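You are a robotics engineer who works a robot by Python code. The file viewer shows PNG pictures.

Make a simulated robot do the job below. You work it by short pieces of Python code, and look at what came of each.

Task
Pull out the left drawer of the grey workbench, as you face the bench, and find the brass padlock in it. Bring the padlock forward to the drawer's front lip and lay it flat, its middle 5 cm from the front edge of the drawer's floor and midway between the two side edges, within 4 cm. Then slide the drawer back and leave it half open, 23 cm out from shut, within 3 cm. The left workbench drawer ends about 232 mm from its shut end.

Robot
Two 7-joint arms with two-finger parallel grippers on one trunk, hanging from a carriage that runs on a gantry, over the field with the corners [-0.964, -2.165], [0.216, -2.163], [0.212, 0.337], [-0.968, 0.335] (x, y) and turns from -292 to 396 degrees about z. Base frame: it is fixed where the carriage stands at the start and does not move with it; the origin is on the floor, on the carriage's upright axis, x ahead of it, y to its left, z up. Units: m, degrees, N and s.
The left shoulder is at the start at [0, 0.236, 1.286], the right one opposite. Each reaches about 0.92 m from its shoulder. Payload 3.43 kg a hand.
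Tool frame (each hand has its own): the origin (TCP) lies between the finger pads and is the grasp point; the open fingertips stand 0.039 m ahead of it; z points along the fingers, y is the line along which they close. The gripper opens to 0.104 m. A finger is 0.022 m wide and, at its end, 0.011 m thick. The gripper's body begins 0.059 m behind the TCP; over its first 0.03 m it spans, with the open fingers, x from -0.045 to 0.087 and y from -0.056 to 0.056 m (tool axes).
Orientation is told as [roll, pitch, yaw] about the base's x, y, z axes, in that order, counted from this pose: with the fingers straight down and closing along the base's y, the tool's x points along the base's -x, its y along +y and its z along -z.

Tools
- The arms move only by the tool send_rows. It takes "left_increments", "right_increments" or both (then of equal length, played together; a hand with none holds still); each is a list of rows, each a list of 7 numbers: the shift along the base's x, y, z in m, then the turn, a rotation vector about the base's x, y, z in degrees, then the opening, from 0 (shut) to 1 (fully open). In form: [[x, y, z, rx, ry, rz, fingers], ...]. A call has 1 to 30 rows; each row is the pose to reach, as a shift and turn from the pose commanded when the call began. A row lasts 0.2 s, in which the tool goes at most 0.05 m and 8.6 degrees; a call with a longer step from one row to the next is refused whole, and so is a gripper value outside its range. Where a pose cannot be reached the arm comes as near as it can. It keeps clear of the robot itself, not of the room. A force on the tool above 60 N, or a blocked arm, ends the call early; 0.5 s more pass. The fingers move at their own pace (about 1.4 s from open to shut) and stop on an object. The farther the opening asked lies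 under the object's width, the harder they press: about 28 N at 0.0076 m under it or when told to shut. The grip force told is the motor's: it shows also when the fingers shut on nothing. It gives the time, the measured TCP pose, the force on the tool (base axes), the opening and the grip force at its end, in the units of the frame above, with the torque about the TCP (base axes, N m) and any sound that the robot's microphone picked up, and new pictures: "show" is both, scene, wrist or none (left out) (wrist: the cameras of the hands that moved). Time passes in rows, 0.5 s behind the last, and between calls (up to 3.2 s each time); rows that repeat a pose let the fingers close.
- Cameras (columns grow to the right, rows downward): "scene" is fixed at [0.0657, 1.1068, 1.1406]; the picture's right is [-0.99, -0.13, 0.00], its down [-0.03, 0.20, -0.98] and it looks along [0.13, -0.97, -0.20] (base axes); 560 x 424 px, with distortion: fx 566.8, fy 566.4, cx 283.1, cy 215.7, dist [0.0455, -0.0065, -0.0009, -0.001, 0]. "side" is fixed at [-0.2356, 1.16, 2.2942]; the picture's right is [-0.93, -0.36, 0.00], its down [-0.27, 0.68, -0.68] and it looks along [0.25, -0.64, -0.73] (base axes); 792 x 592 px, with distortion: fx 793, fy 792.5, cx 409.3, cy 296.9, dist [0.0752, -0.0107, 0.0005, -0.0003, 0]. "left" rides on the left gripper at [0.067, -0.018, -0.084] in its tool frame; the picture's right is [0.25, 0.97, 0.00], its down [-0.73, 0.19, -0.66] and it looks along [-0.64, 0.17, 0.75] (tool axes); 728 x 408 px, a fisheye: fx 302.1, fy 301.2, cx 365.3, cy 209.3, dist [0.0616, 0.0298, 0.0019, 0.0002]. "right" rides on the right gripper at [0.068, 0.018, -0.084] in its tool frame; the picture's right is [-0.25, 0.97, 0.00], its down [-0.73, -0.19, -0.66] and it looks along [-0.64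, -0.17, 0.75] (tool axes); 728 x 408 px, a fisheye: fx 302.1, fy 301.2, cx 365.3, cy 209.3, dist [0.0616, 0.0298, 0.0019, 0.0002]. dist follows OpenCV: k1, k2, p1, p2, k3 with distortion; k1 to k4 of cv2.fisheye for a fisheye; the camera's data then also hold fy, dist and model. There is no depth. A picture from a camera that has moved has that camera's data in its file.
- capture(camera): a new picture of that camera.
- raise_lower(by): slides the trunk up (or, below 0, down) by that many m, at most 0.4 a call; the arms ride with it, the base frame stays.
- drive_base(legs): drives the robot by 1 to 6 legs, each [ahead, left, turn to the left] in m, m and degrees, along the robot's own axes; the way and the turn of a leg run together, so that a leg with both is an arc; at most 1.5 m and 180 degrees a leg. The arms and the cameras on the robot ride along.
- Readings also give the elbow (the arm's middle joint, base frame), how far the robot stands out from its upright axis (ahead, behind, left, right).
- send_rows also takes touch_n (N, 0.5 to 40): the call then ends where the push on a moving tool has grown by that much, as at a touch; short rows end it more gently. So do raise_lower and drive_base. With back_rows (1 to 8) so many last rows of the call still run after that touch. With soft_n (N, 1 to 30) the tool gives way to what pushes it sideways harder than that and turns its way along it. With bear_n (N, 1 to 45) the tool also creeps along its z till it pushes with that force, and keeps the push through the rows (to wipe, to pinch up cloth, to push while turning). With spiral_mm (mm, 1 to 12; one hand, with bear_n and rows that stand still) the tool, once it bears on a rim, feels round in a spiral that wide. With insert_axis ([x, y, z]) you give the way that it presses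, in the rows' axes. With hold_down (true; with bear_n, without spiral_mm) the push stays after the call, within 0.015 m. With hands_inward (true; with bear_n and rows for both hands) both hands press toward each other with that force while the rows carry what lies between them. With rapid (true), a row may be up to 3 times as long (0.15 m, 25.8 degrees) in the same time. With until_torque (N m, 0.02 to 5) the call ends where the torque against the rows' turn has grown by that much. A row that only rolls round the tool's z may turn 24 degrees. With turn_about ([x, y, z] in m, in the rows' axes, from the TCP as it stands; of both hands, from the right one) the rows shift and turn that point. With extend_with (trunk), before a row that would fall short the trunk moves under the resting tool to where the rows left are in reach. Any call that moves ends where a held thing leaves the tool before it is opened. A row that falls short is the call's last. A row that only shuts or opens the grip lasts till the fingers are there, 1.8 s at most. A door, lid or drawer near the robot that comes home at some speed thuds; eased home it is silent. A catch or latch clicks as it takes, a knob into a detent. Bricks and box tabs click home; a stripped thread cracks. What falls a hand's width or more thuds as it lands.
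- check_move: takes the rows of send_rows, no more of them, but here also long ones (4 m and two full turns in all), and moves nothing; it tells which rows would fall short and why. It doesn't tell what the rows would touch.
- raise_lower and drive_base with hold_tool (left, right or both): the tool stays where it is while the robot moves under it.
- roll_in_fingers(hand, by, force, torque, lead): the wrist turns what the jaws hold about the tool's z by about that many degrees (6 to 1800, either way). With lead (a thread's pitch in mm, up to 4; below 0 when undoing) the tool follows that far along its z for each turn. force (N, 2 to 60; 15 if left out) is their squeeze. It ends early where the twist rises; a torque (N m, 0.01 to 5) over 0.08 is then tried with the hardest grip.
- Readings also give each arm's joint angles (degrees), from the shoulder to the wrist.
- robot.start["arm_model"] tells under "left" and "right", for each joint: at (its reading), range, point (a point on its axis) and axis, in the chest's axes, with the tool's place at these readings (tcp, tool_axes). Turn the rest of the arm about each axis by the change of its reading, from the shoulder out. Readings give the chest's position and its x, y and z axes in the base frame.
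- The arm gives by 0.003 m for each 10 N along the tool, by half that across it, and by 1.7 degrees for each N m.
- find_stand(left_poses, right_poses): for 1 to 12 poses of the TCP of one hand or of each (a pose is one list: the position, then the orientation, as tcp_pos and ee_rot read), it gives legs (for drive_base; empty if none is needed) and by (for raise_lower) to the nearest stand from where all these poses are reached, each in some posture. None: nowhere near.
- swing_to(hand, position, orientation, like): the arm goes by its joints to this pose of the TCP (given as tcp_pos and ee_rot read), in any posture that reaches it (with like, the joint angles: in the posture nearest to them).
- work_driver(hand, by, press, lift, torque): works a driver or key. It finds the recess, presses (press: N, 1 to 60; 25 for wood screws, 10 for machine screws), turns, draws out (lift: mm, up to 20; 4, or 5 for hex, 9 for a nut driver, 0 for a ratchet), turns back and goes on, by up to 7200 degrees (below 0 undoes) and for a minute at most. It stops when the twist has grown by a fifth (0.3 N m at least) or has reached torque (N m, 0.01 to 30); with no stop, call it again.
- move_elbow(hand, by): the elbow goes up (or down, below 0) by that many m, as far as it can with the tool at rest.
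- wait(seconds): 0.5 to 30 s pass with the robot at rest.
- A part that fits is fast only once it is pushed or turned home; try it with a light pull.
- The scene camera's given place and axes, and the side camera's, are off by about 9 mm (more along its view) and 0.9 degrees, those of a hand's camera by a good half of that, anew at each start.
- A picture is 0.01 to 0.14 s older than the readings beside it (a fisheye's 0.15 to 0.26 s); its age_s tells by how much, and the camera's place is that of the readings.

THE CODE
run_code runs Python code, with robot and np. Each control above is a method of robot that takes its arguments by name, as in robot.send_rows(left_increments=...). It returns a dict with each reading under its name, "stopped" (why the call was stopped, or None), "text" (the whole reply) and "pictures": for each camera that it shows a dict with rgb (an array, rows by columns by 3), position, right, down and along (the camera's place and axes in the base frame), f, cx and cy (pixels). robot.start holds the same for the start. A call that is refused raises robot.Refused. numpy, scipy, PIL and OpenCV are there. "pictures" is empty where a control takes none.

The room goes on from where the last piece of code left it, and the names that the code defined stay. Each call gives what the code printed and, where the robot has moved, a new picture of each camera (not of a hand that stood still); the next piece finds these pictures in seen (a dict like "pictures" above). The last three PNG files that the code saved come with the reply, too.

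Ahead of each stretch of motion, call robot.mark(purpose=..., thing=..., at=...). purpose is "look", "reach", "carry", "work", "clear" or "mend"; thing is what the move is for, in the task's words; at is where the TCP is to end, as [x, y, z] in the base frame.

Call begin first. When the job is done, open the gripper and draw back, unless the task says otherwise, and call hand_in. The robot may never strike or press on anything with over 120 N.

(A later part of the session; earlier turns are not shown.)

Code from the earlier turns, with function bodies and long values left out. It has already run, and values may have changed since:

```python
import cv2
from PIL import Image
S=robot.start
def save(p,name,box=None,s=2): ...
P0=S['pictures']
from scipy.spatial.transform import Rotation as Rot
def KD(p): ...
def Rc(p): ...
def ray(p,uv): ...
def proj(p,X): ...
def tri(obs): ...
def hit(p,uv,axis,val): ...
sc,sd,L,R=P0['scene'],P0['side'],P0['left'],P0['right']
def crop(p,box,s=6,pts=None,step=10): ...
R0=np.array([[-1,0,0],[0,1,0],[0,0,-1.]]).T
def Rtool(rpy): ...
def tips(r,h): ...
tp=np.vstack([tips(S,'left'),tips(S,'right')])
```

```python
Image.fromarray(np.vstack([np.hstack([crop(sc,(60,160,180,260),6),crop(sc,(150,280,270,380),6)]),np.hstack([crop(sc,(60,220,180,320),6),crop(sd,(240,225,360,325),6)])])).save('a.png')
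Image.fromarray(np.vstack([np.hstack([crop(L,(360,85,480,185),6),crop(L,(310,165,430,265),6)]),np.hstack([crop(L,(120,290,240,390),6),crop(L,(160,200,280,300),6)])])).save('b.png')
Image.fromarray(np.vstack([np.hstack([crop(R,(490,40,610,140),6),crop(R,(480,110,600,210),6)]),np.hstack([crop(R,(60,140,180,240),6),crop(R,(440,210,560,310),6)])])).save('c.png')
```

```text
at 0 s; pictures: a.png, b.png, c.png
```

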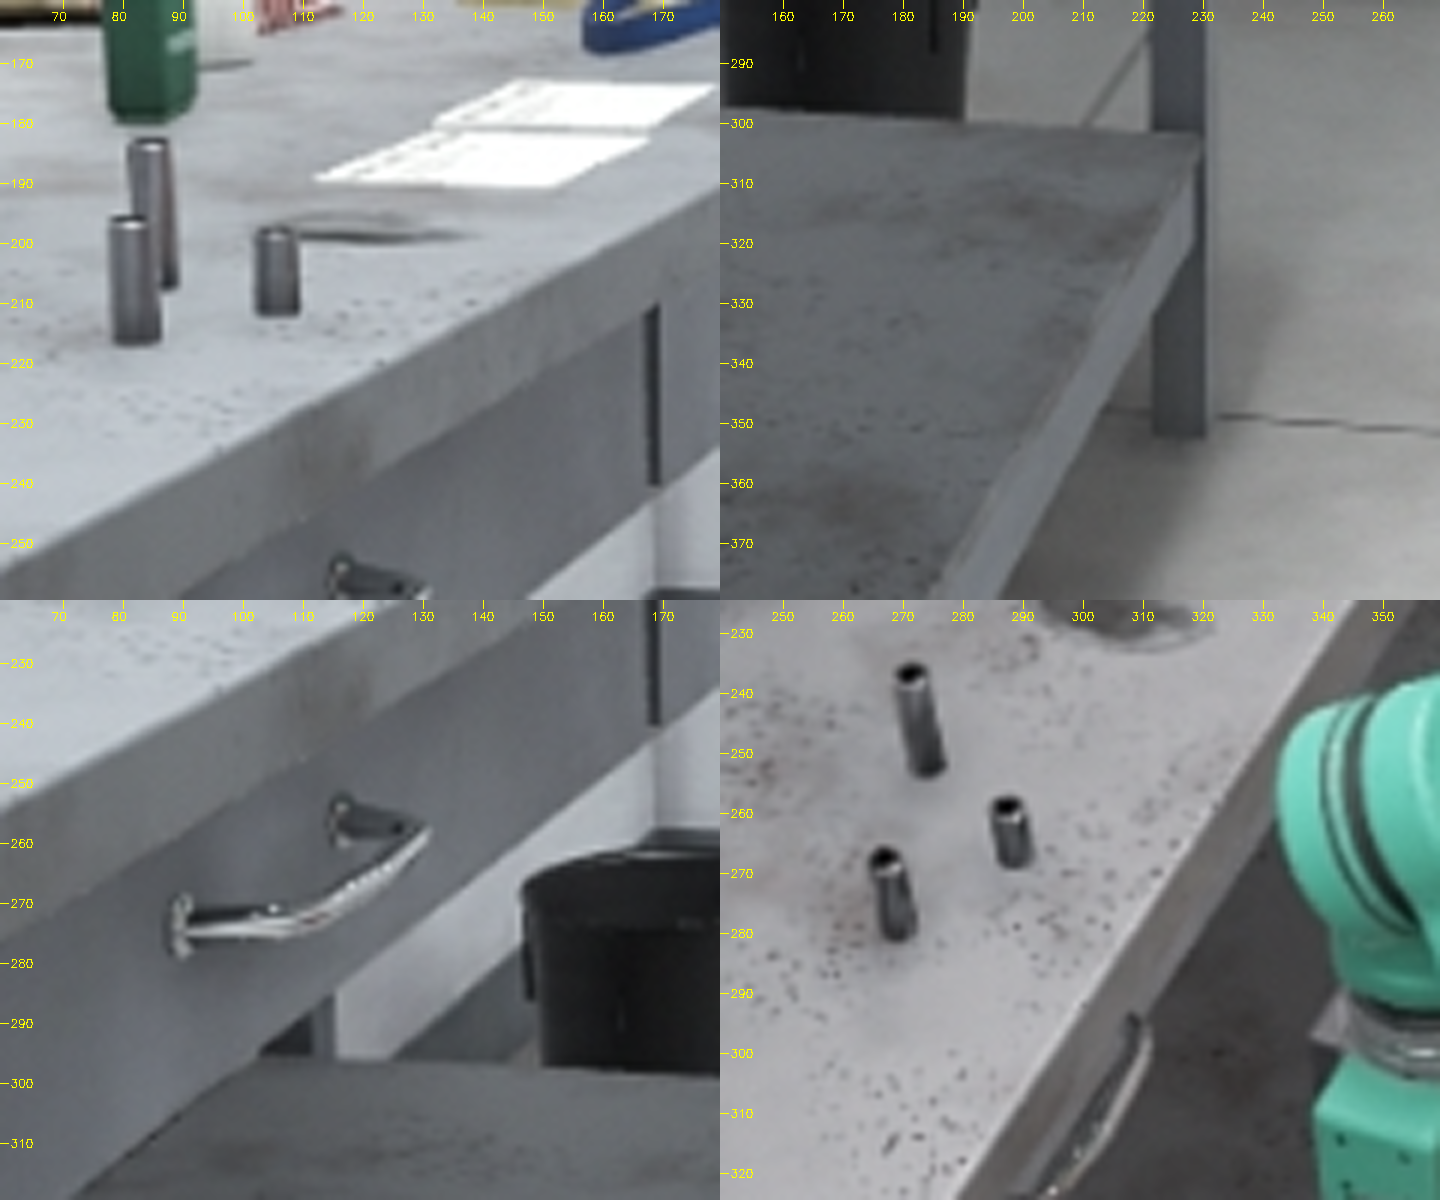

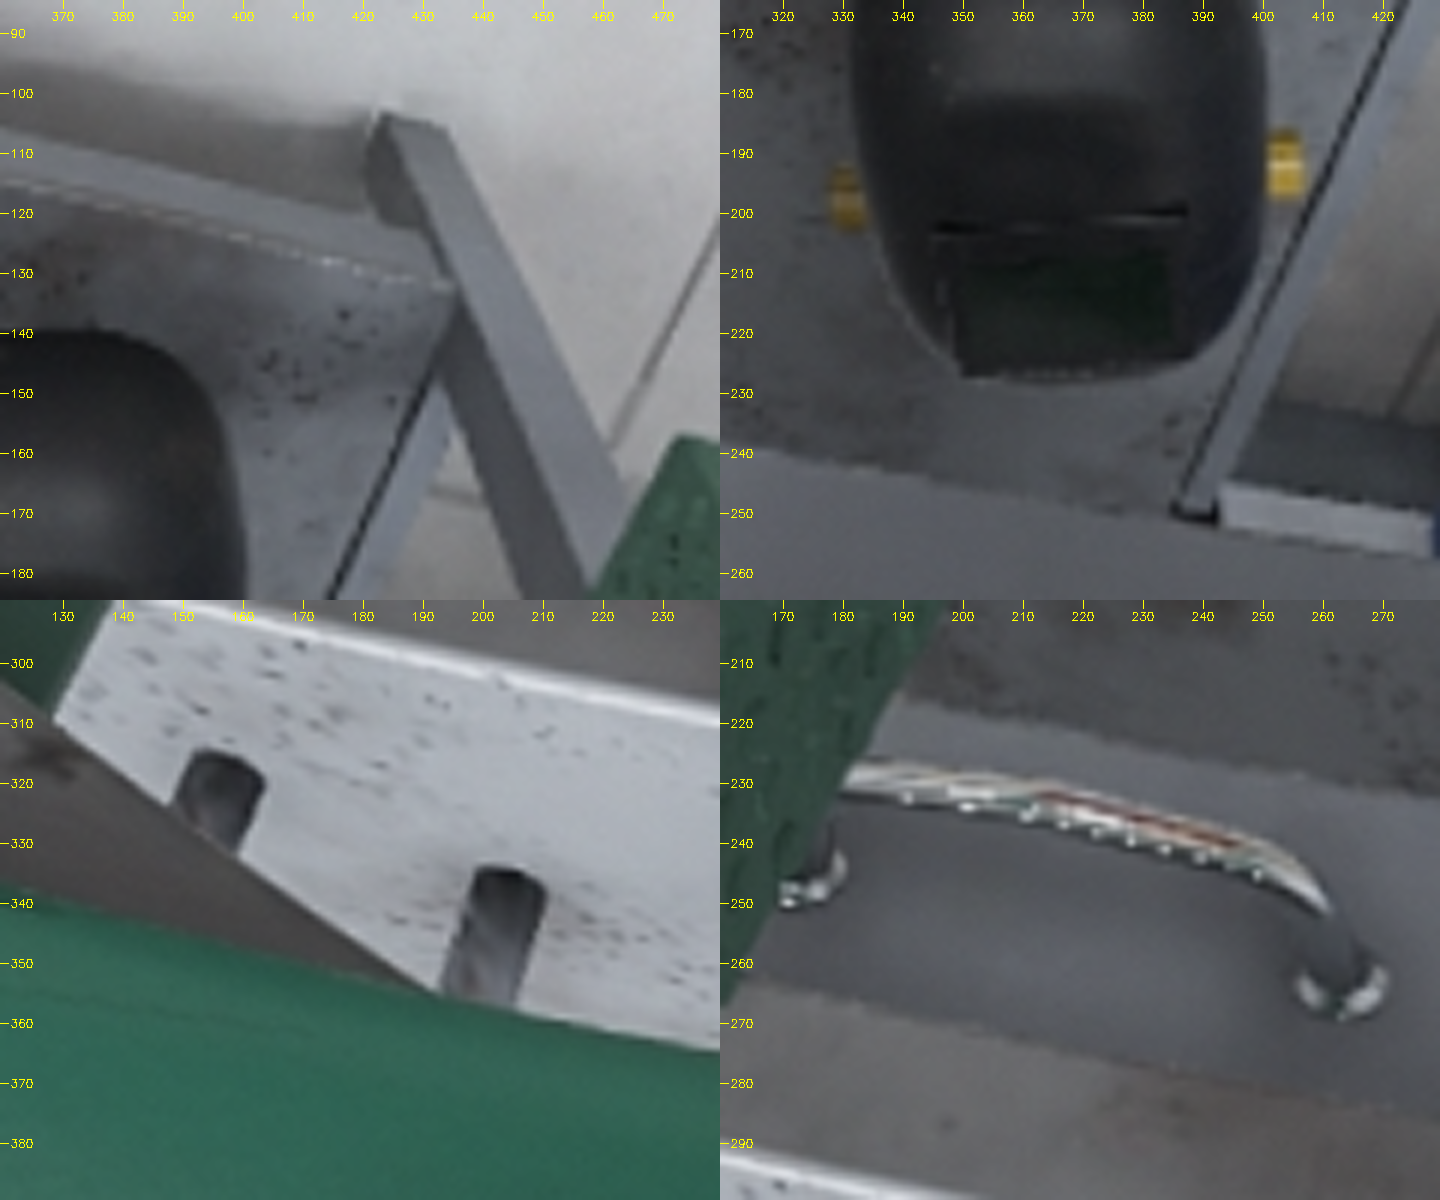

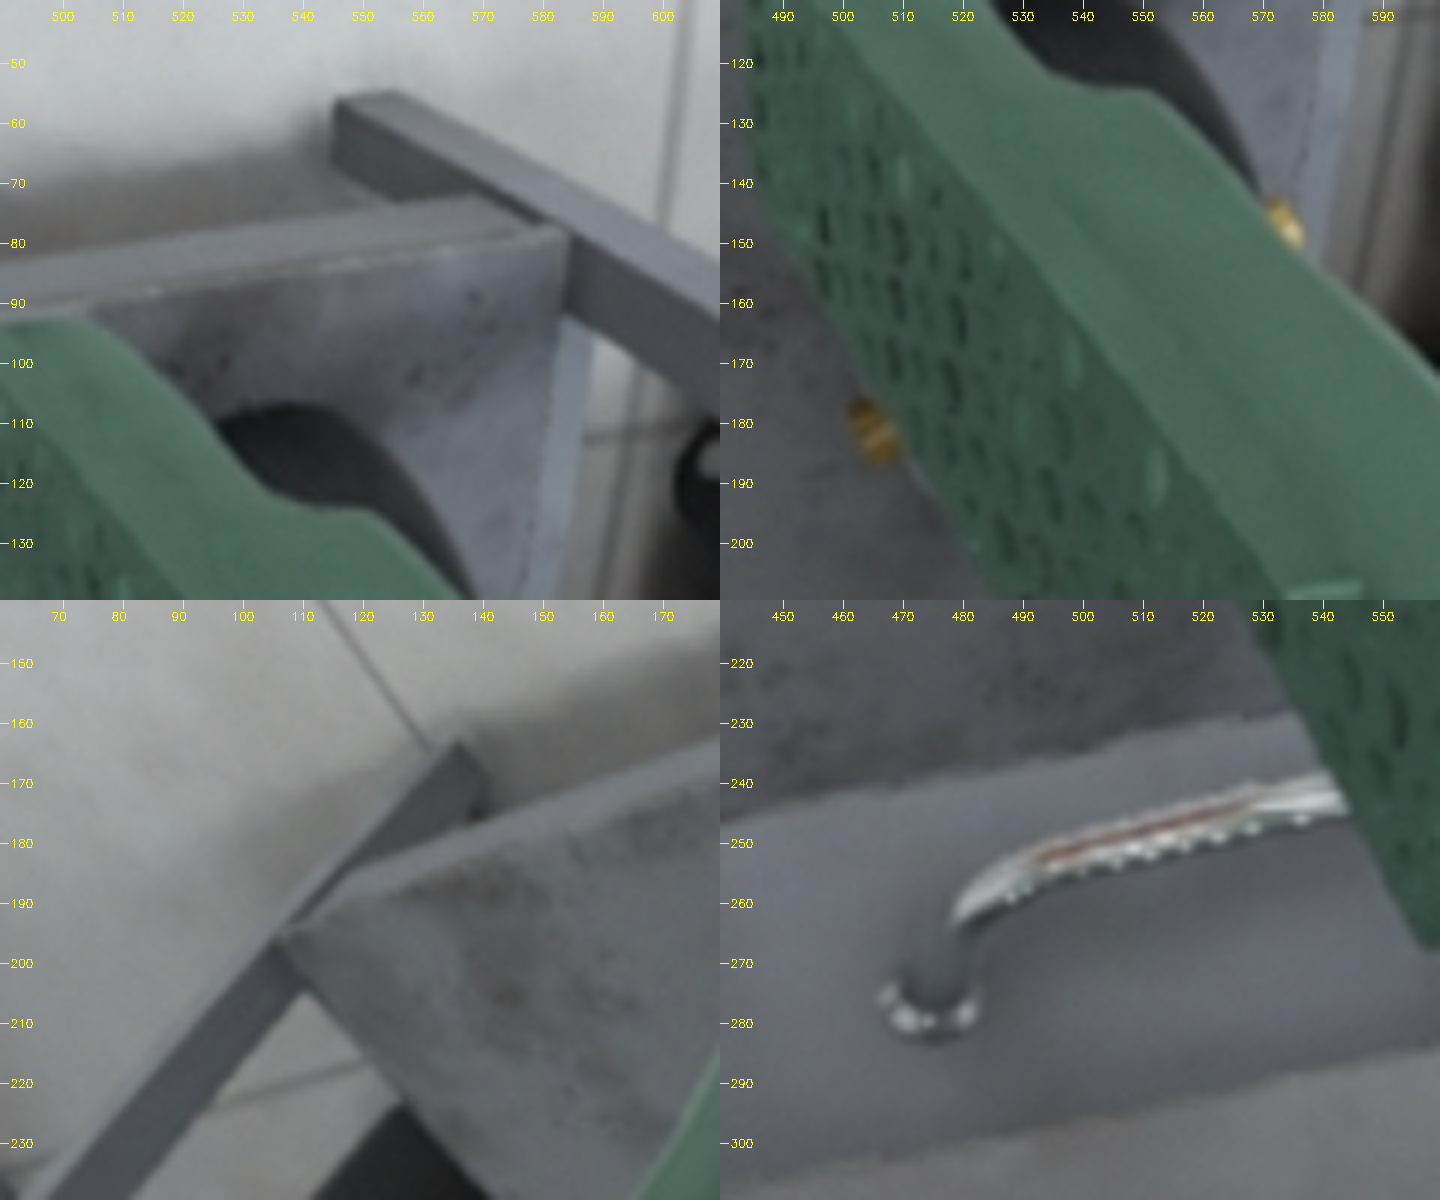

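```python
from scipy.optimize import least_squares
cams=['scene','side','left','right']
def corr(p,c):
    q=dict(p);M=Rc(p);U,_,Vt=np.linalg.svd(M);M=U@Vt
    q['position']=np.array(p['position'])+M@c[:3];M2=M@Rot.from_rotvec(c[3:]).as_matrix()
    q['right'],q['down'],q['along']=M2.T;return q
obs={
'postL':{'scene':(89.5,273.9),'left':(263,263)},
'postR':{'scene':(116.3,256.2),'left':(173.5,244.3),'right':(474.4,277)},
's1top':{'scene':(84.2,183),'side':(271.4,236.8)},
's2top':{'scene':(81,196),'side':(266.9,267.5)},
's3top':{'scene':(105.4,197.6),'side':(287.3,258.8)},
's2bot':{'scene':(82.3,216.2),'side':(269.4,279),'left':(204.5,336.7)},
's3bot':{'scene':(105.9,211.3),'side':(288.8,267),'left':(157,317.3)},
'c1':{'scene':(111.5,189.2),'side':(301.3,190.5)},
'c2':{'scene':(151.8,190.8),'side':(336.2,199.2)},
'c3':{'scene':(168.5,182.4),'side':(357.5,167.2)},
'c4':{'scene':(179.5,173.8),'side':(375.5,129.7)},
'c5':{'scene':(145.3,172.8),'side':(342.3,123.6)},
'footL':{'left':(423.3,103.1),'right':(545.2,56.2)},
'shelfL':{'left':(436,133.3),'right':(584.3,78.2)},
'knobL':{'left':(403.7,192),'right':(573,148),'side':(175.8,511)},
'knobR':{'left':(330.6,197.7),'right':(505.2,181.5)},
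'footR':{'scene':(230.3,352.4),'right':(136,163)},
'shelfR':{'scene':(229.3,301.7),'right':(105.8,195.5)},
'gap':{'scene':(168.3,240.5),'right':(230.5,281)},
}
names=list(obs)
X0=np.array([tri([(P0[c],uv) for c,uv in obs[n].items()])[0] for n in names])
TL=np.array(S['left_tcp_pos']);TR=np.array(S['right_tcp_pos'])
def known(h,tz):
    return [('scene',TL+[0,h+.009,-tz],(209.4,228.5),1),('scene',TL+[0,-h,-tz],(224.5,215),1),('scene',TR+[0,h+.009,-tz],(236,214.2),1),('scene',TR+[-.011,-h,-tz],(250.3,204.5),1),
    ('side',TL+[0,h+.009,-tz],(351.7,360.3),1.5),('side',TL+[-.011,-h,-tz],(376,324.5),1.5)]
def known2(h,tz):
    return [('left',TL+[-.011,-h,-tz],(231,102.7),2),('left',TL+[.011,-h,-tz],(231,147),3),('left',TL+[-.011,h,-tz],(472.7,156.7),2),('left',TL+[.011,h,-tz],(454,191),3),
    ('right',TR+[-.011,-h,-tz],(241,152),2),('right',TR+[.011,-h,-tz],(261,187),3),('right',TR+[-.011,h,-tz],(482.5,96),2),('right',TR+[.011,h,-tz],(485,141),3)]
def res(x,w2=1):
    C=x[:24].reshape(4,6);h,tz=x[24:26];X=x[26:].reshape(-1,3)
    Q={c:corr(P0[c],C[i]) for i,c in enumerate(cams)};r=[]
    for i,c in enumerate(cams):
        k=1 if i<2 else .55
        r+=list(C[i,:3]/(np.array([.005,.005,.008])*k))+list(C[i,3:]/np.radians(.55*k))
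    for n,P in zip(names,X):
        for c,uv in obs[n].items(): r+=list((proj(Q[c],P)[0]-uv)/.8)
        if n.startswith('foot'): r.append(P[2]/.002)
    for c,P,uv,s in known(h,tz): r+=list((proj(Q[c],P)[0]-uv)/s)
    for c,P,uv,s in known2(h,tz): r+=list(w2*(proj(Q[c],P)[0]-uv)/s)
    r+=[(h-.052)/.005,(tz-.039)/.004]
    return np.array(r)
for w2 in (0,1):
    sol=least_squares(res,np.r_[np.zeros(24),.052,.039,X0.ravel()],args=(w2,),loss='soft_l1',f_scale=2)
    C=sol.x[:24].reshape(4,6);print('cost',sol.cost,sol.x[24:26]);print(np.c_[C[:,:3]*1000,np.degrees(C[:,3:])].round(2))
    Q={c:corr(P0[c],C[i]) for i,c in enumerate(cams)}
    for n,P in zip(names,sol.x[26:].reshape(-1,3)): print(n,P,[ (proj(Q[c],P)[0]-uv).round(1).tolist() for c,uv in obs[n].items()])
    print([ (proj(Q[c],P)[0]-uv).round(1).tolist() for c,P,uv,s in known(*sol.x[24:26])+known2(*sol.x[24:26])])
```

```text
cost 14.68128180686481 [0.0525 0.0358]
[[-3.5  -2.23  7.96  0.18  1.09 -0.43]
 [-2.89  0.04 -5.86  0.03 -0.59 -0.06]
 [ 3.36  0.83  5.91 -0.32  0.59  0.04]
 [-0.7   0.03  6.73 -0.32  0.02 -0.6 ]]
postL [0.5687 0.0793 0.8018] [[-0.0, -0.1], [0.0, -0.0]]
postR [ 0.5683 -0.0489  0.8022] [[-0.0, 0.0], [-0.1, 0.1], [0.0, -0.1]]
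s1top [ 0.6357 -0.0602  0.9595] [[0.4, 0.1], [-0.4, -0.0]]
s2top [0.6008 0.0291 0.9471] [[0.2, 0.0], [-0.2, -0.0]]
s3top [ 0.5756 -0.026   0.9354] [[0.0, 0.0], [-0.0, -0.0]]
s2bot [0.6016 0.0272 0.9058] [[0.2, -0.1], [-0.3, -0.2], [0.1, -0.2]]
s3bot [ 0.5769 -0.0285  0.9055] [[0.2, 0.1], [-0.1, -0.4], [0.2, -0.0]]
c1 [ 0.6826 -0.304   0.9073] [[0.1, 0.0], [-0.1, -0.0]]
c2 [ 0.5771 -0.307   0.9062] [[-0.3, -0.1], [0.3, 0.1]]
c3 [ 0.5805 -0.4548  0.9072] [[-0.3, -0.1], [0.3, 0.1]]
c4 [ 0.604  -0.6376  0.9082] [[-0.3, -0.1], [0.3, 0.1]]
c5 [ 0.7102 -0.6284  0.9092] [[0.2, 0.0], [-0.2, -0.0]]
footL [0.5696 0.4468 0.    ] [[-0.1, 0.4], [-0.1, -0.4]]
shelfL [0.5678 0.4424 0.2475] [[0.0, -0.0], [0.0, 0.0]]
knobL [0.7729 0.408  0.2906] [[0.4, 0.1], [-0.4, 0.5], [0.3, 0.2]]
knobR [0.8532 0.1851 0.2921] [[0.0, -0.0], [0.0, 0.0]]
footR [ 0.583  -1.2896  0.    ] [[0.2, 0.1], [0.1, 0.2]]
shelfR [ 0.5787 -1.2669  0.2531] [[0.7, 0.2], [0.3, 0.6]]
gap [ 0.5758 -0.4242  0.7451] [[-0.2, -0.3], [-0.0, -0.2]]
[[-0.2, -0.0], [-0.2, -0.0], [-0.5, -0.0], [-0.4, 0.3], [-0.4, 0.2], [0.6, 1.0], [6.5, -6.4], [5.2, -5.1], [1.0, -5.6], [-0.1, -3.0], [8.6, 3.0], [8.5, 4.5], [3.3, 6.5], [2.0, 6.9]]
cost 18.39657533942012 [0.0535 0.0355]
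[[-3.5  -2.47  8.03  0.18  1.09 -0.46]
 [-2.58  0.04 -5.7   0.02 -0.6  -0.03]
 [ 5.09 -1.55  5.08 -0.53  0.52 -0.05]
 [ 2.2   2.06  8.55 -0.17 -0.06 -0.59]]
postL [0.568  0.0801 0.8019] [[0.1, 0.1], [-0.0, 0.1]]
postR [ 0.5676 -0.0479  0.8029] [[0.1, -0.2], [0.0, 0.6], [-0.2, -0.6]]
s1top [ 0.6356 -0.06    0.9595] [[0.3, 0.1], [-0.4, -0.0]]
s2top [0.6007 0.0294 0.9471] [[0.2, 0.0], [-0.2, -0.0]]
s3top [ 0.5755 -0.0257  0.9355] [[0.0, 0.0], [-0.0, -0.0]]
s2bot [0.6014 0.0277 0.9058] [[0.2, -0.1], [-0.3, -0.1], [0.1, -0.1]]
s3bot [ 0.5768 -0.0283  0.9054] [[0.2, 0.1], [-0.0, -0.4], [0.1, 0.0]]
c1 [ 0.6824 -0.3036  0.9073] [[0.1, 0.0], [-0.1, -0.0]]
c2 [ 0.5769 -0.3065  0.9062] [[-0.3, -0.1], [0.3, 0.1]]
c3 [ 0.5803 -0.4542  0.9073] [[-0.3, -0.1], [0.3, 0.1]]
c4 [ 0.6037 -0.6369  0.9083] [[-0.3, -0.1], [0.3, 0.1]]
c5 [ 0.71   -0.6278  0.9092] [[0.2, 0.0], [-0.2, -0.0]]
footL [0.5708 0.4474 0.0001] [[0.0, 0.4], [-0.2, -0.3]]
shelfL [0.5687 0.4429 0.2477] [[-0.0, 0.1], [-0.0, -0.1]]
knobL [0.7734 0.4083 0.2909] [[0.3, 0.0], [-0.2, 0.4], [0.3, 0.1]]
knobR [0.8543 0.1858 0.2919] [[0.0, -0.2], [0.0, 0.2]]
footR [ 0.5823 -1.288   0.0001] [[0.2, 0.2], [-0.0, 0.3]]
shelfR [ 0.5772 -1.2604  0.2556] [[0.7, 0.2], [0.3, 0.5]]
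gap [ 0.5745 -0.4192  0.747 ] [[-0.4, -0.4], [-0.0, -0.3]]
[[-0.4, 0.1], [-0.1, -0.2], [-0.6, 0.0], [-0.3, 0.2], [-0.5, 0.4], [0.8, 0.5], [0.9, -1.6], [0.3, -0.8], [-0.4, -0.4], [-1.6, 1.6], [-0.2, -0.3], [0.3, 1.7], [1.0, 0.2], [0.2, 1.8]]
at 0 s; pictures: none, as the robot has not moved
```

```python
CC={c:C[i].copy() for i,c in enumerate(cams)}
def fix(pics): return {c:corr(p,CC[c]) for c,p in pics.items()}
Q0=fix(P0)
for uv in [(182,229.5),(192,229.8),(202,231),(215,233.5),(230,237),(245,241),(255,246),(261,253)]: print('L',hit(Q0['left'],uv,2,.8023))
for uv in [(540,242),(525,245.5),(510,248.5),(495,252.5),(483,259)]: print('R',hit(Q0['right'],uv,2,.8023))
for uv in [(304.5,311),(310,299),(292,326)]: print('side',hit(Q0['side'],uv,2,.8023))
print('top edge')
for uv in [(187,460),(279,324),(343,225),(477,23)]: print(hit(Q0['side'],uv,2,.906))
for uv in [(60,254),(179,190)]: print(hit(Q0['scene'],uv,2,.906))
for uv in [(170,294),(239,309),(450,335)]: print(hit(Q0['left'],uv,2,.906))
print('under edge',hit(Q0['left'],(240,279),0,.532),hit(Q0['scene'],(110,246.5),0,.532))
print('drawer bottom',hit(Q0['left'],(350,244.5),0,.57),hit(Q0['scene'],(140,264.5),0,.57),hit(Q0['right'],(480,239),0,.57))
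print('red corner')
o,d=ray(Q0['side'],(735,287))
for z in (.6,.8,.9,1.0,1.1,1.2,1.3):
    P=hit(Q0['side'],(735,287),2,z);print(P,proj(Q0['scene'],[P,[P[0],P[1],.6],[P[0],P[1],.35]]).round(0).tolist(), hit(Q0['side'],(705,472),2,z))
save(sd,'a.png',(520,250,792,592),3)
save(sc,'b.png',(380,100,560,424),3)
AM=S['arm_model']
def fk(h,q):
    m=AM[h];Rm=np.eye(3);t=np.zeros(3);pts=[]
    for a,p,q0,qi in zip(m['axis'],m['point'],m['at'],q):
        a=np.array(a)/np.linalg.norm(a);p=np.array(p);pts.append(Rm@p+t)
        Ri=Rot.from_rotvec(a*np.radians(qi-q0)).as_matrix();t=Rm@(p-Ri@p)+t;Rm=Rm@Ri
    return Rm@np.array(m['tcp'])+t,Rm@np.array(m['tool_axes']).T,np.array(pts)
```

```text
L [ 0.5318 -0.0289  0.8023]
L [ 0.5281 -0.0143  0.8023]
L [ 0.5263 -0.0004  0.8023]
L [0.5259 0.0171 0.8023]
L [0.5267 0.0369 0.8023]
L [0.5287 0.0564 0.8023]
L [0.5346 0.0694 0.8023]
L [0.5464 0.0773 0.8023]
R [0.525  0.0315 0.8023]
R [0.5258 0.0128 0.8023]
R [ 0.5257 -0.0057  0.8023]
R [ 0.5277 -0.0237  0.8023]
R [ 0.5357 -0.0377  0.8023]
side [0.5247 0.0115 0.8023]
side [ 0.5305 -0.031   0.8023]
side [0.5308 0.068  0.8023]
top edge
[0.5071 0.5374 0.906 ]
[0.5087 0.1496 0.906 ]
[ 0.5165 -0.2182  0.906 ]
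[ 0.5254 -1.3494  0.906 ]
[0.5038 0.3035 0.906 ]
[ 0.5122 -0.3337  0.906 ]
[0.5083 0.0056 0.906 ]
[0.5082 0.078  0.906 ]
[0.5072 0.3021 0.906 ]
under edge [0.532  0.0648 0.8563] [0.532  0.0618 0.8542]
drawer bottom [0.57   0.1989 0.738 ] [ 0.57   -0.1891  0.7423] [ 0.57   -0.0249  0.7422]
red corner
[-0.5045 -0.6905  0.6   ] [[531.0, 279.0], [531.0, 279.0], [523.0, 353.0]] [-0.5067 -0.0312  0.6   ]
[-0.4727 -0.472   0.8   ] [[551.0, 232.0], [543.0, 302.0], [535.0, 386.0]] [-0.4747  0.1097  0.8   ]
[-0.4568 -0.3628  0.9   ] [[564.0, 202.0], [551.0, 317.0], [542.0, 406.0]] [-0.4587  0.1801  0.9   ]
[-0.4409 -0.2535  1.    ] [[579.0, 166.0], [560.0, 333.0], [549.0, 429.0]] [-0.4426  0.2505  1.    ]
[-0.4251 -0.1443  1.1   ] [[598.0, 123.0], [570.0, 353.0], [559.0, 455.0]] [-0.4266  0.3209  1.1   ]
[-0.4092 -0.0351  1.2   ] [[622.0, 69.0], [582.0, 376.0], [569.0, 487.0]] [-0.4106  0.3913  1.2   ]
[-0.3933  0.0741  1.3   ] [[652.0, -1.0], [597.0, 404.0], [583.0, 524.0]] [-0.3946  0.4617  1.3   ]
at 0 s; pictures: a.png, b.png
```

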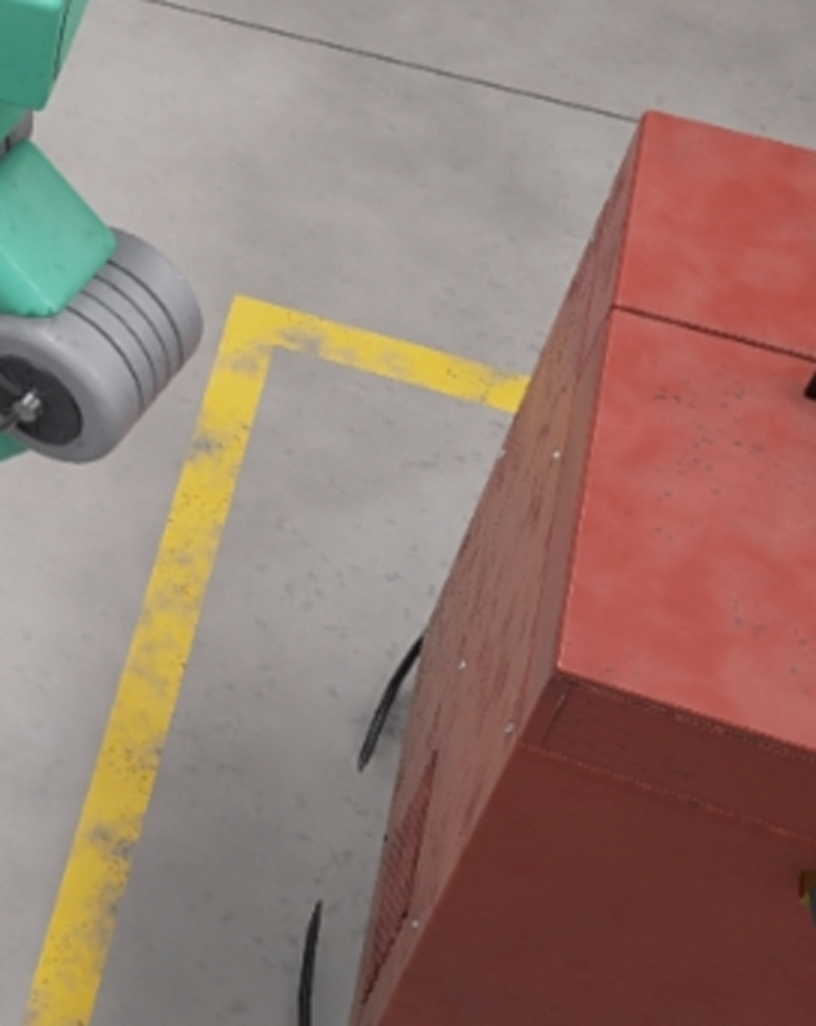

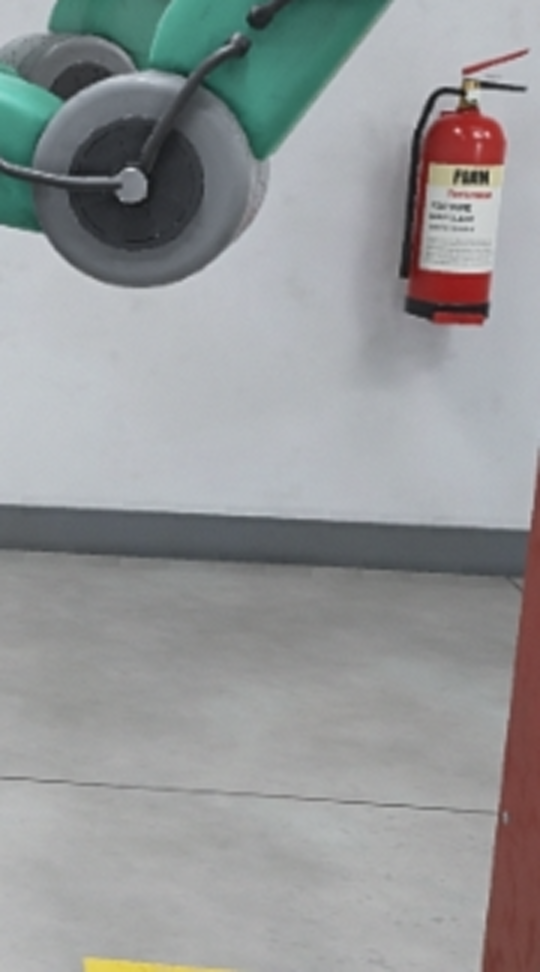

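```python
from scipy.spatial.transform import Slerp
def rpy(M): return Rot.from_matrix(M@R0.T).as_euler('xyz',degrees=True)
def Mh(th,side):
    z=np.array([np.cos(np.radians(th)),0,-np.sin(np.radians(th))]);x=np.array([0,side,0.]);return np.array([x,np.cross(z,x),z]).T
def ik(h,q,T,M):
    lo,hi=np.array(AM[h]['range']).T;q0=np.clip(np.array(q,float),lo+1e-3,hi-1e-3)
    def f(q):
        t,m,_=fk(h,q);return np.r_[(t-T)*1000,np.degrees(Rot.from_matrix(m@M.T).as_rotvec())*3,(q-q0)*.03,(q-(lo+hi)/2)/(hi-lo)*.8]
    s=least_squares(f,q0,bounds=(lo,hi));return s.x,np.linalg.norm(s.fun[:6])
BAR=np.array([.5257,.016,.8023])
for bx in (0,-.15,-.2):
  for side in (1,-1):
    M=Mh(22,side);G=BAR-.016*M[:,2];ch=np.array([bx,0,1.2865]);q=np.array(AM['right']['at']);t0,m0,_=fk('right',q)
    sl=Slerp([0,1],Rot.from_matrix([m0,M]));pre=G-.08*M[:,2]-ch
    for s in np.linspace(0,1,12): q,e=ik('right',q,t0+(pre-t0)*s,sl(s).as_matrix())
    print(bx,side,'pre',q.round(0),round(e,1))
    for d in np.linspace(0,.45,10):
        q,e=ik('right',q,G-[d,0,0]-ch,M)
        if round(d,2) in(0,.25,.45): print('   ',round(d,2),q.round(0),round(e,1),(fk('right',q)[2][[2,3,5]]+ch).round(2).tolist())
for side in(1,-1):
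    M=Mh(22,side);G=BAR-.016*M[:,2]
    print(robot.find_stand(right_poses=[list(G-[d,0,0])+list(rpy(M)) for d in(0,.15,.3,.45)])['text'])
```

```text
0 1 pre [-46.  -6. -11. 108. -42. -57. 172.] 7.1
    0.0 [-39.   5. -13.  93. -48. -48. 172.] 2.8 [[0.01, -0.23, 1.13], [0.02, -0.22, 0.96], [0.31, 0.01, 0.89]]
    0.25 [-63. -25. -13. 126. -33. -66. 172.] 60.3 [[-0.03, -0.3, 1.14], [-0.06, -0.36, 0.99], [0.11, -0.03, 0.94]]
    0.45 [-86. -38. -13. 139. -15. -75. 172.] 146.4 [[-0.01, -0.34, 1.16], [-0.01, -0.44, 1.03], [0.01, -0.06, 0.97]]
0 -1 pre [-47. -29.  35.  79. -50. -56.   1.] 0.0
    0.0 [-39. -15.  30.  67. -54. -46.  -1.] 0.0 [[-0.03, -0.26, 1.13], [0.03, -0.21, 0.98], [0.31, 0.02, 0.89]]
    0.25 [-76. -42.  30.  90. -45. -87.  31.] 0.0 [[-0.03, -0.34, 1.17], [-0.02, -0.34, 1.0], [0.06, 0.02, 0.89]]
    0.45 [-107.  -39.   37.   85.   -5. -136.   67.] 48.6 [[0.03, -0.33, 1.16], [0.02, -0.3, 1.0], [-0.09, 0.05, 0.91]]
-0.15 1 pre [-33.  -1.  23.  64. -48. -42. 168.] 0.0
    0.0 [-29.  28.  -9.  59. -56. -34. 172.] 1.2 [[-0.08, -0.2, 1.14], [-0.0, -0.16, 1.0], [0.31, 0.02, 0.89]]
    0.25 [-47.  -9. -13. 109. -42. -56. 172.] 18.1 [[-0.17, -0.25, 1.13], [-0.18, -0.27, 0.96], [0.07, 0.0, 0.91]]
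    0.45 [-68. -30. -13. 130. -29. -69. 172.] 79.3 [[-0.18, -0.31, 1.15], [-0.21, -0.39, 1.0], [-0.07, -0.04, 0.95]]
-0.15 -1 pre [-33.  -4.  28.  59. -49. -42. -11.] 0.0
    0.0 [-29.  18.  15.  43. -62. -33.  -3.] 0.0 [[-0.11, -0.21, 1.13], [-0.0, -0.15, 1.02], [0.31, 0.02, 0.89]]
    0.25 [-50. -27.  26.  83. -53. -58.   8.] 0.0 [[-0.2, -0.29, 1.14], [-0.17, -0.27, 0.98], [0.06, 0.02, 0.89]]
    0.45 [ -87.  -41.   26.   94.  -38. -100.   40.] 0.0 [[-0.16, -0.34, 1.16], [-0.16, -0.35, 1.0], [-0.14, 0.02, 0.89]]
-0.2 1 pre [-30.  10.  18.  55. -50. -38. 167.] 0.0
    0.0 [-26.  41. -13.  45. -60. -28. 172.] 9.3 [[-0.1, -0.19, 1.17], [-0.0, -0.14, 1.04], [0.31, 0.01, 0.9]]
    0.25 [-43.  -2. -13. 101. -45. -52. 172.] 9.2 [[-0.2, -0.24, 1.12], [-0.21, -0.24, 0.96], [0.07, 0.01, 0.9]]
    0.45 [-63. -25. -13. 126. -33. -66. 172.] 60.3 [[-0.23, -0.3, 1.14], [-0.26, -0.36, 0.99], [-0.09, -0.03, 0.94]]
-0.2 -1 pre [-30.   8.  24.  51. -51. -37. -12.] 0.0
    0.0 [-26.  39.   0.  30. -75. -28.   9.] 0.1 [[-0.11, -0.19, 1.16], [0.01, -0.13, 1.06], [0.31, 0.02, 0.89]]
    0.25 [-44. -19.  23.  79. -52. -52.   2.] 0.0 [[-0.24, -0.27, 1.13], [-0.2, -0.24, 0.97], [0.06, 0.02, 0.89]]
    0.45 [-76. -38.  23.  94. -44. -87.  30.] 0.0 [[-0.22, -0.33, 1.16], [-0.23, -0.34, 0.99], [-0.14, 0.02, 0.89]]
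legs: [[-0.075, 0.0, 0.0]]
by: -0.1
legs: [[-0.075, 0.0, 0.0]]
by: -0.1
at 0 s; pictures: scene, side
```

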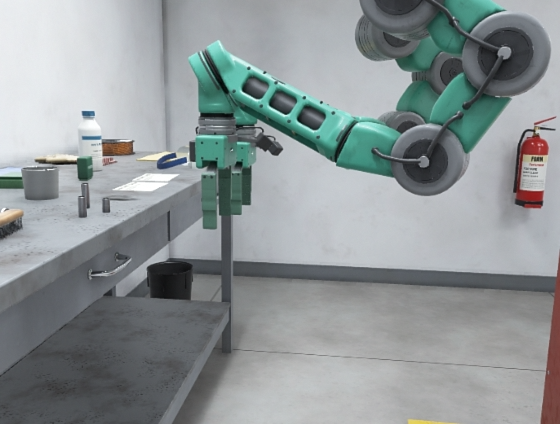

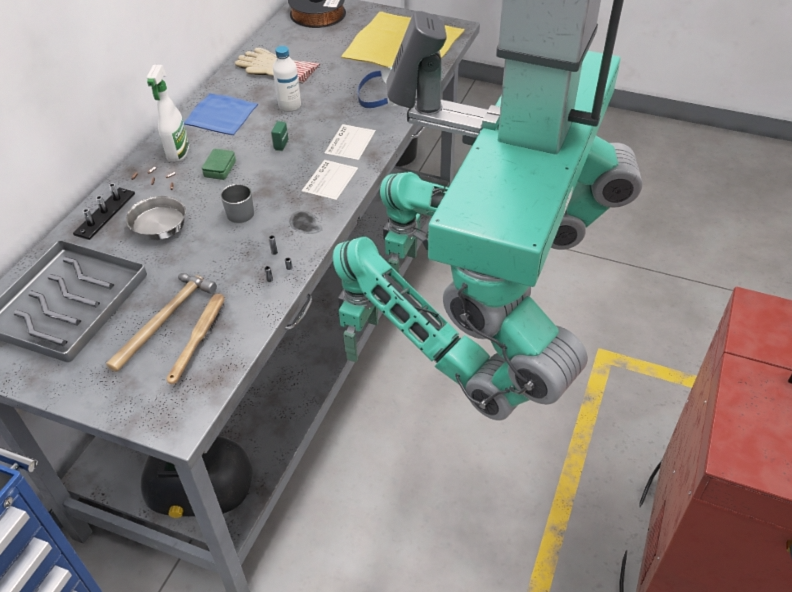

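```python
ST=dict(S)
def upd(r,keys=('tcp_pos','ee_rot','force','moment','opening','finger_force','joint angles'),hands=('left','right')):
    ST.update(r);print('t',r.get('time_s'),'stopped:',r.get('stopped'))
    for h in hands: print(h,{k:np.array(r[h+'_'+k]).tolist() for k in keys if h+'_'+k in r})
    ex={k:v for k,v in r.items() if k not in S}
    if ex: print(ex)
def pose(h): return np.array(ST[h+'_tcp_pos'],float),Rtool(ST[h+'_ee_rot'])
def ease(n,a=.25):
    t=(np.arange(n*20)+.5)/(n*20);v=np.minimum(1,np.minimum(t,1-t)/a);v=np.sin(v*np.pi/2);s=np.cumsum(v);return (s/s[-1])[19::20]
def path(h,ctrl,M1,g0,g1,n,rot_end=1.,g_end=1.,start=None,rot_start=0.):
    from math import comb
    T0,M0=start if start is not None else pose(h);Pts=[T0]+[np.array(c,float) for c in ctrl];k=len(Pts)-1
    rv=Rot.from_matrix(M1@M0.T).as_rotvec(degrees=True) if M1 is not None else np.zeros(3);rows=[]
    for s in ease(n):
        p=sum(comb(k,i)*s**i*(1-s)**(k-i)*Pts[i] for i in range(k+1))
        rows.append([float(x) for x in list(p-T0)+list(rv*np.clip((s-rot_start)/(rot_end-rot_start),0,1))+[g0+(g1-g0)*min(1,s/g_end)]])
    return rows
def steps(rows):
    a=np.vstack([np.zeros(6),np.array(rows)[:,:6]]);d=np.diff(a,axis=0);return np.linalg.norm(d[:,:3],axis=1).max().round(4),np.linalg.norm(d[:,3:],axis=1).max().round(2)
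robot.mark(purpose='reach',thing='left drawer handle',at=[0.147,-0.062,0.938])
r=robot.drive_base(legs=[[-0.16,0.06,0]]);upd(r);print(r['robot x, y, heading'],r['chest position'])
MH=Mh(22,-1);G=BAR-.016*MH[:,2];PRE=G-.07*MH[:,2]
rows=path('right',[PRE-.10*MH[:,2],PRE],MH,1,.4,20)
print(steps(rows));print(robot.check_move(right_increments=rows)['text'])
T0,_=pose('right')
print(robot.check_move(right_increments=[rows[-1]]+[list(G-[d,0,0]-T0)+rows[-1][3:] for d in(0,.1,.2,.3,.4,.45)])['text'])
```

```text
t 1.8 stopped: None
left {'tcp_pos': [0.1354, 0.2026, 0.9675], 'ee_rot': [0.1, 0.0, 0.0], 'force': [0.2, 0.1, 0.1], 'moment': [0.03, -0.02, 0.01], 'opening': 0.1038, 'finger_force': 0.0, 'joint angles': [-17.4, -57.3, 76.9, 95.1, 64.1, -152.8, 81.5]}
right {'tcp_pos': [0.1445, -0.0622, 0.9375], 'ee_rot': [0.0, 0.0, -0.1], 'force': [-0.4, -0.2, 0.2], 'moment': [-0.01, 0.01, -0.01], 'opening': 0.1038, 'finger_force': 0.1, 'joint angles': [-20.4, -58.6, 80.7, 86.6, 53.7, -139.7, 74.1]}
[-0.1602, 0.0562, 0.0] [-0.1611, 0.0595, 1.2861]
(np.float64(0.0252), np.float64(6.62))
every row is in reach
every row is in reach
at 2 s; pictures: scene, right, left, side
```

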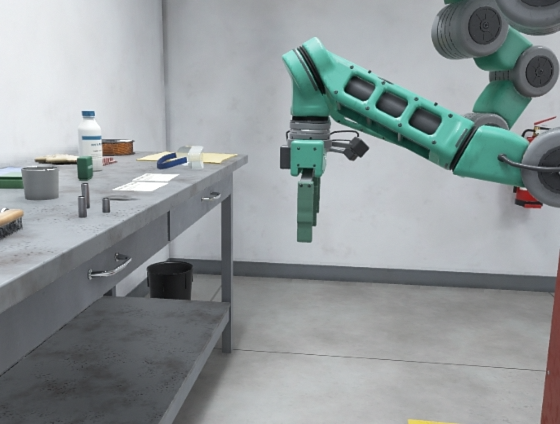

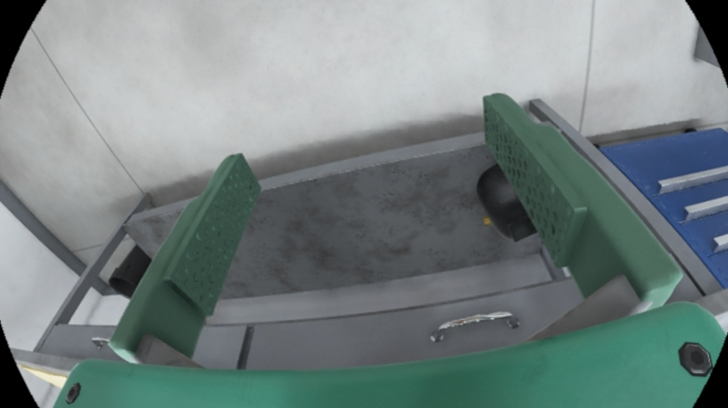

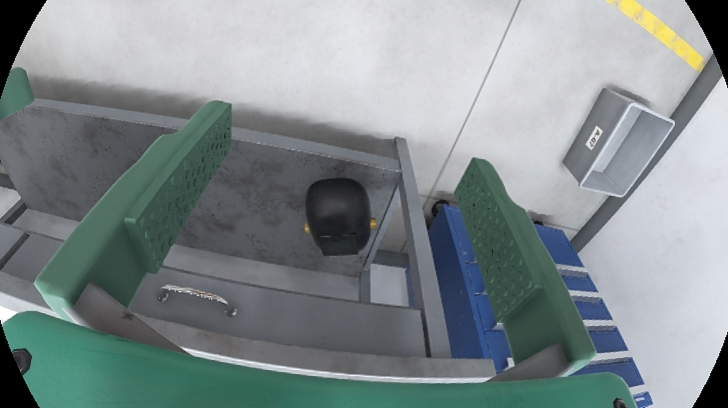

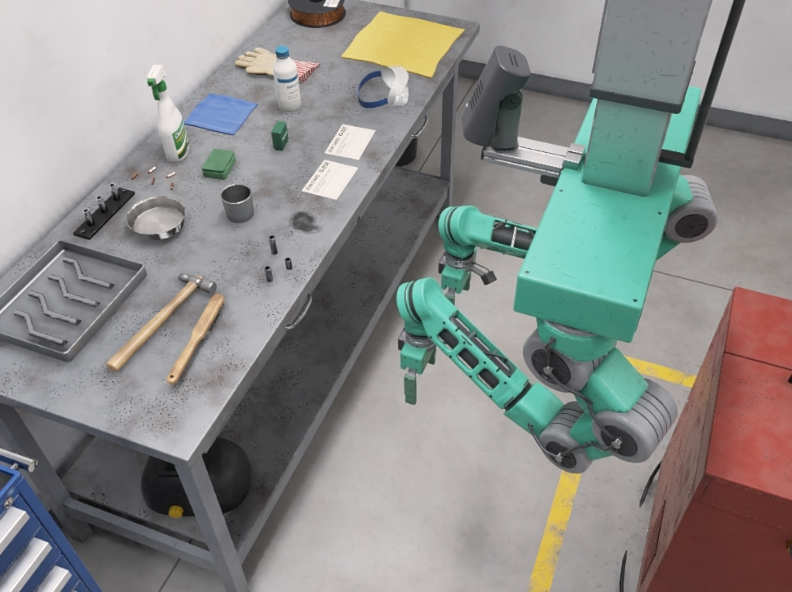

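```python
P1=dict(seen);Q1=fix(P1)
posts=np.array([[.568,.0801,.8019],[.5676,-.0479,.8029]])
print(proj(Q1['left'],posts),proj(Q1['right'],posts))
robot.mark(purpose='reach',thing='left drawer handle',at=[float(x) for x in G])
r=robot.send_rows(right_increments=rows,show='both');upd(r,hands=('right',))
P2=dict(r['pictures']);Q2=fix(P2)
pp=np.vstack([posts,BAR])
Image.fromarray(crop(Q2['right'],(200,100,520,400),4,pp,20)).save('a.png')
Image.fromarray(crop(Q2['scene'],(60,190,260,330),6,np.vstack([pp,tips(r,'right')]))).save('b.png')
```

```text
[[229.2129 310.7554]
 [161.0002 295.8428]] [[511.7292 323.4566]
 [436.2587 337.0036]]
t 6.0 stopped: None
right {'tcp_pos': [0.446, 0.0142, 0.8352], 'ee_rot': [-68.1, 0.1, 90.2], 'force': [0.9, -0.2, 0.4], 'moment': [0.02, -0.01, 0.06], 'opening': 0.0419, 'finger_force': 0.1, 'joint angles': [-25.1, -7.5, 32.3, 58.7, -46.4, -33.1, -20.6]}
{"right joints allow a turn about the tool's z of": [190.0, -180.0]}
at 6 s; pictures: scene, right, side, a.png, b.png
```

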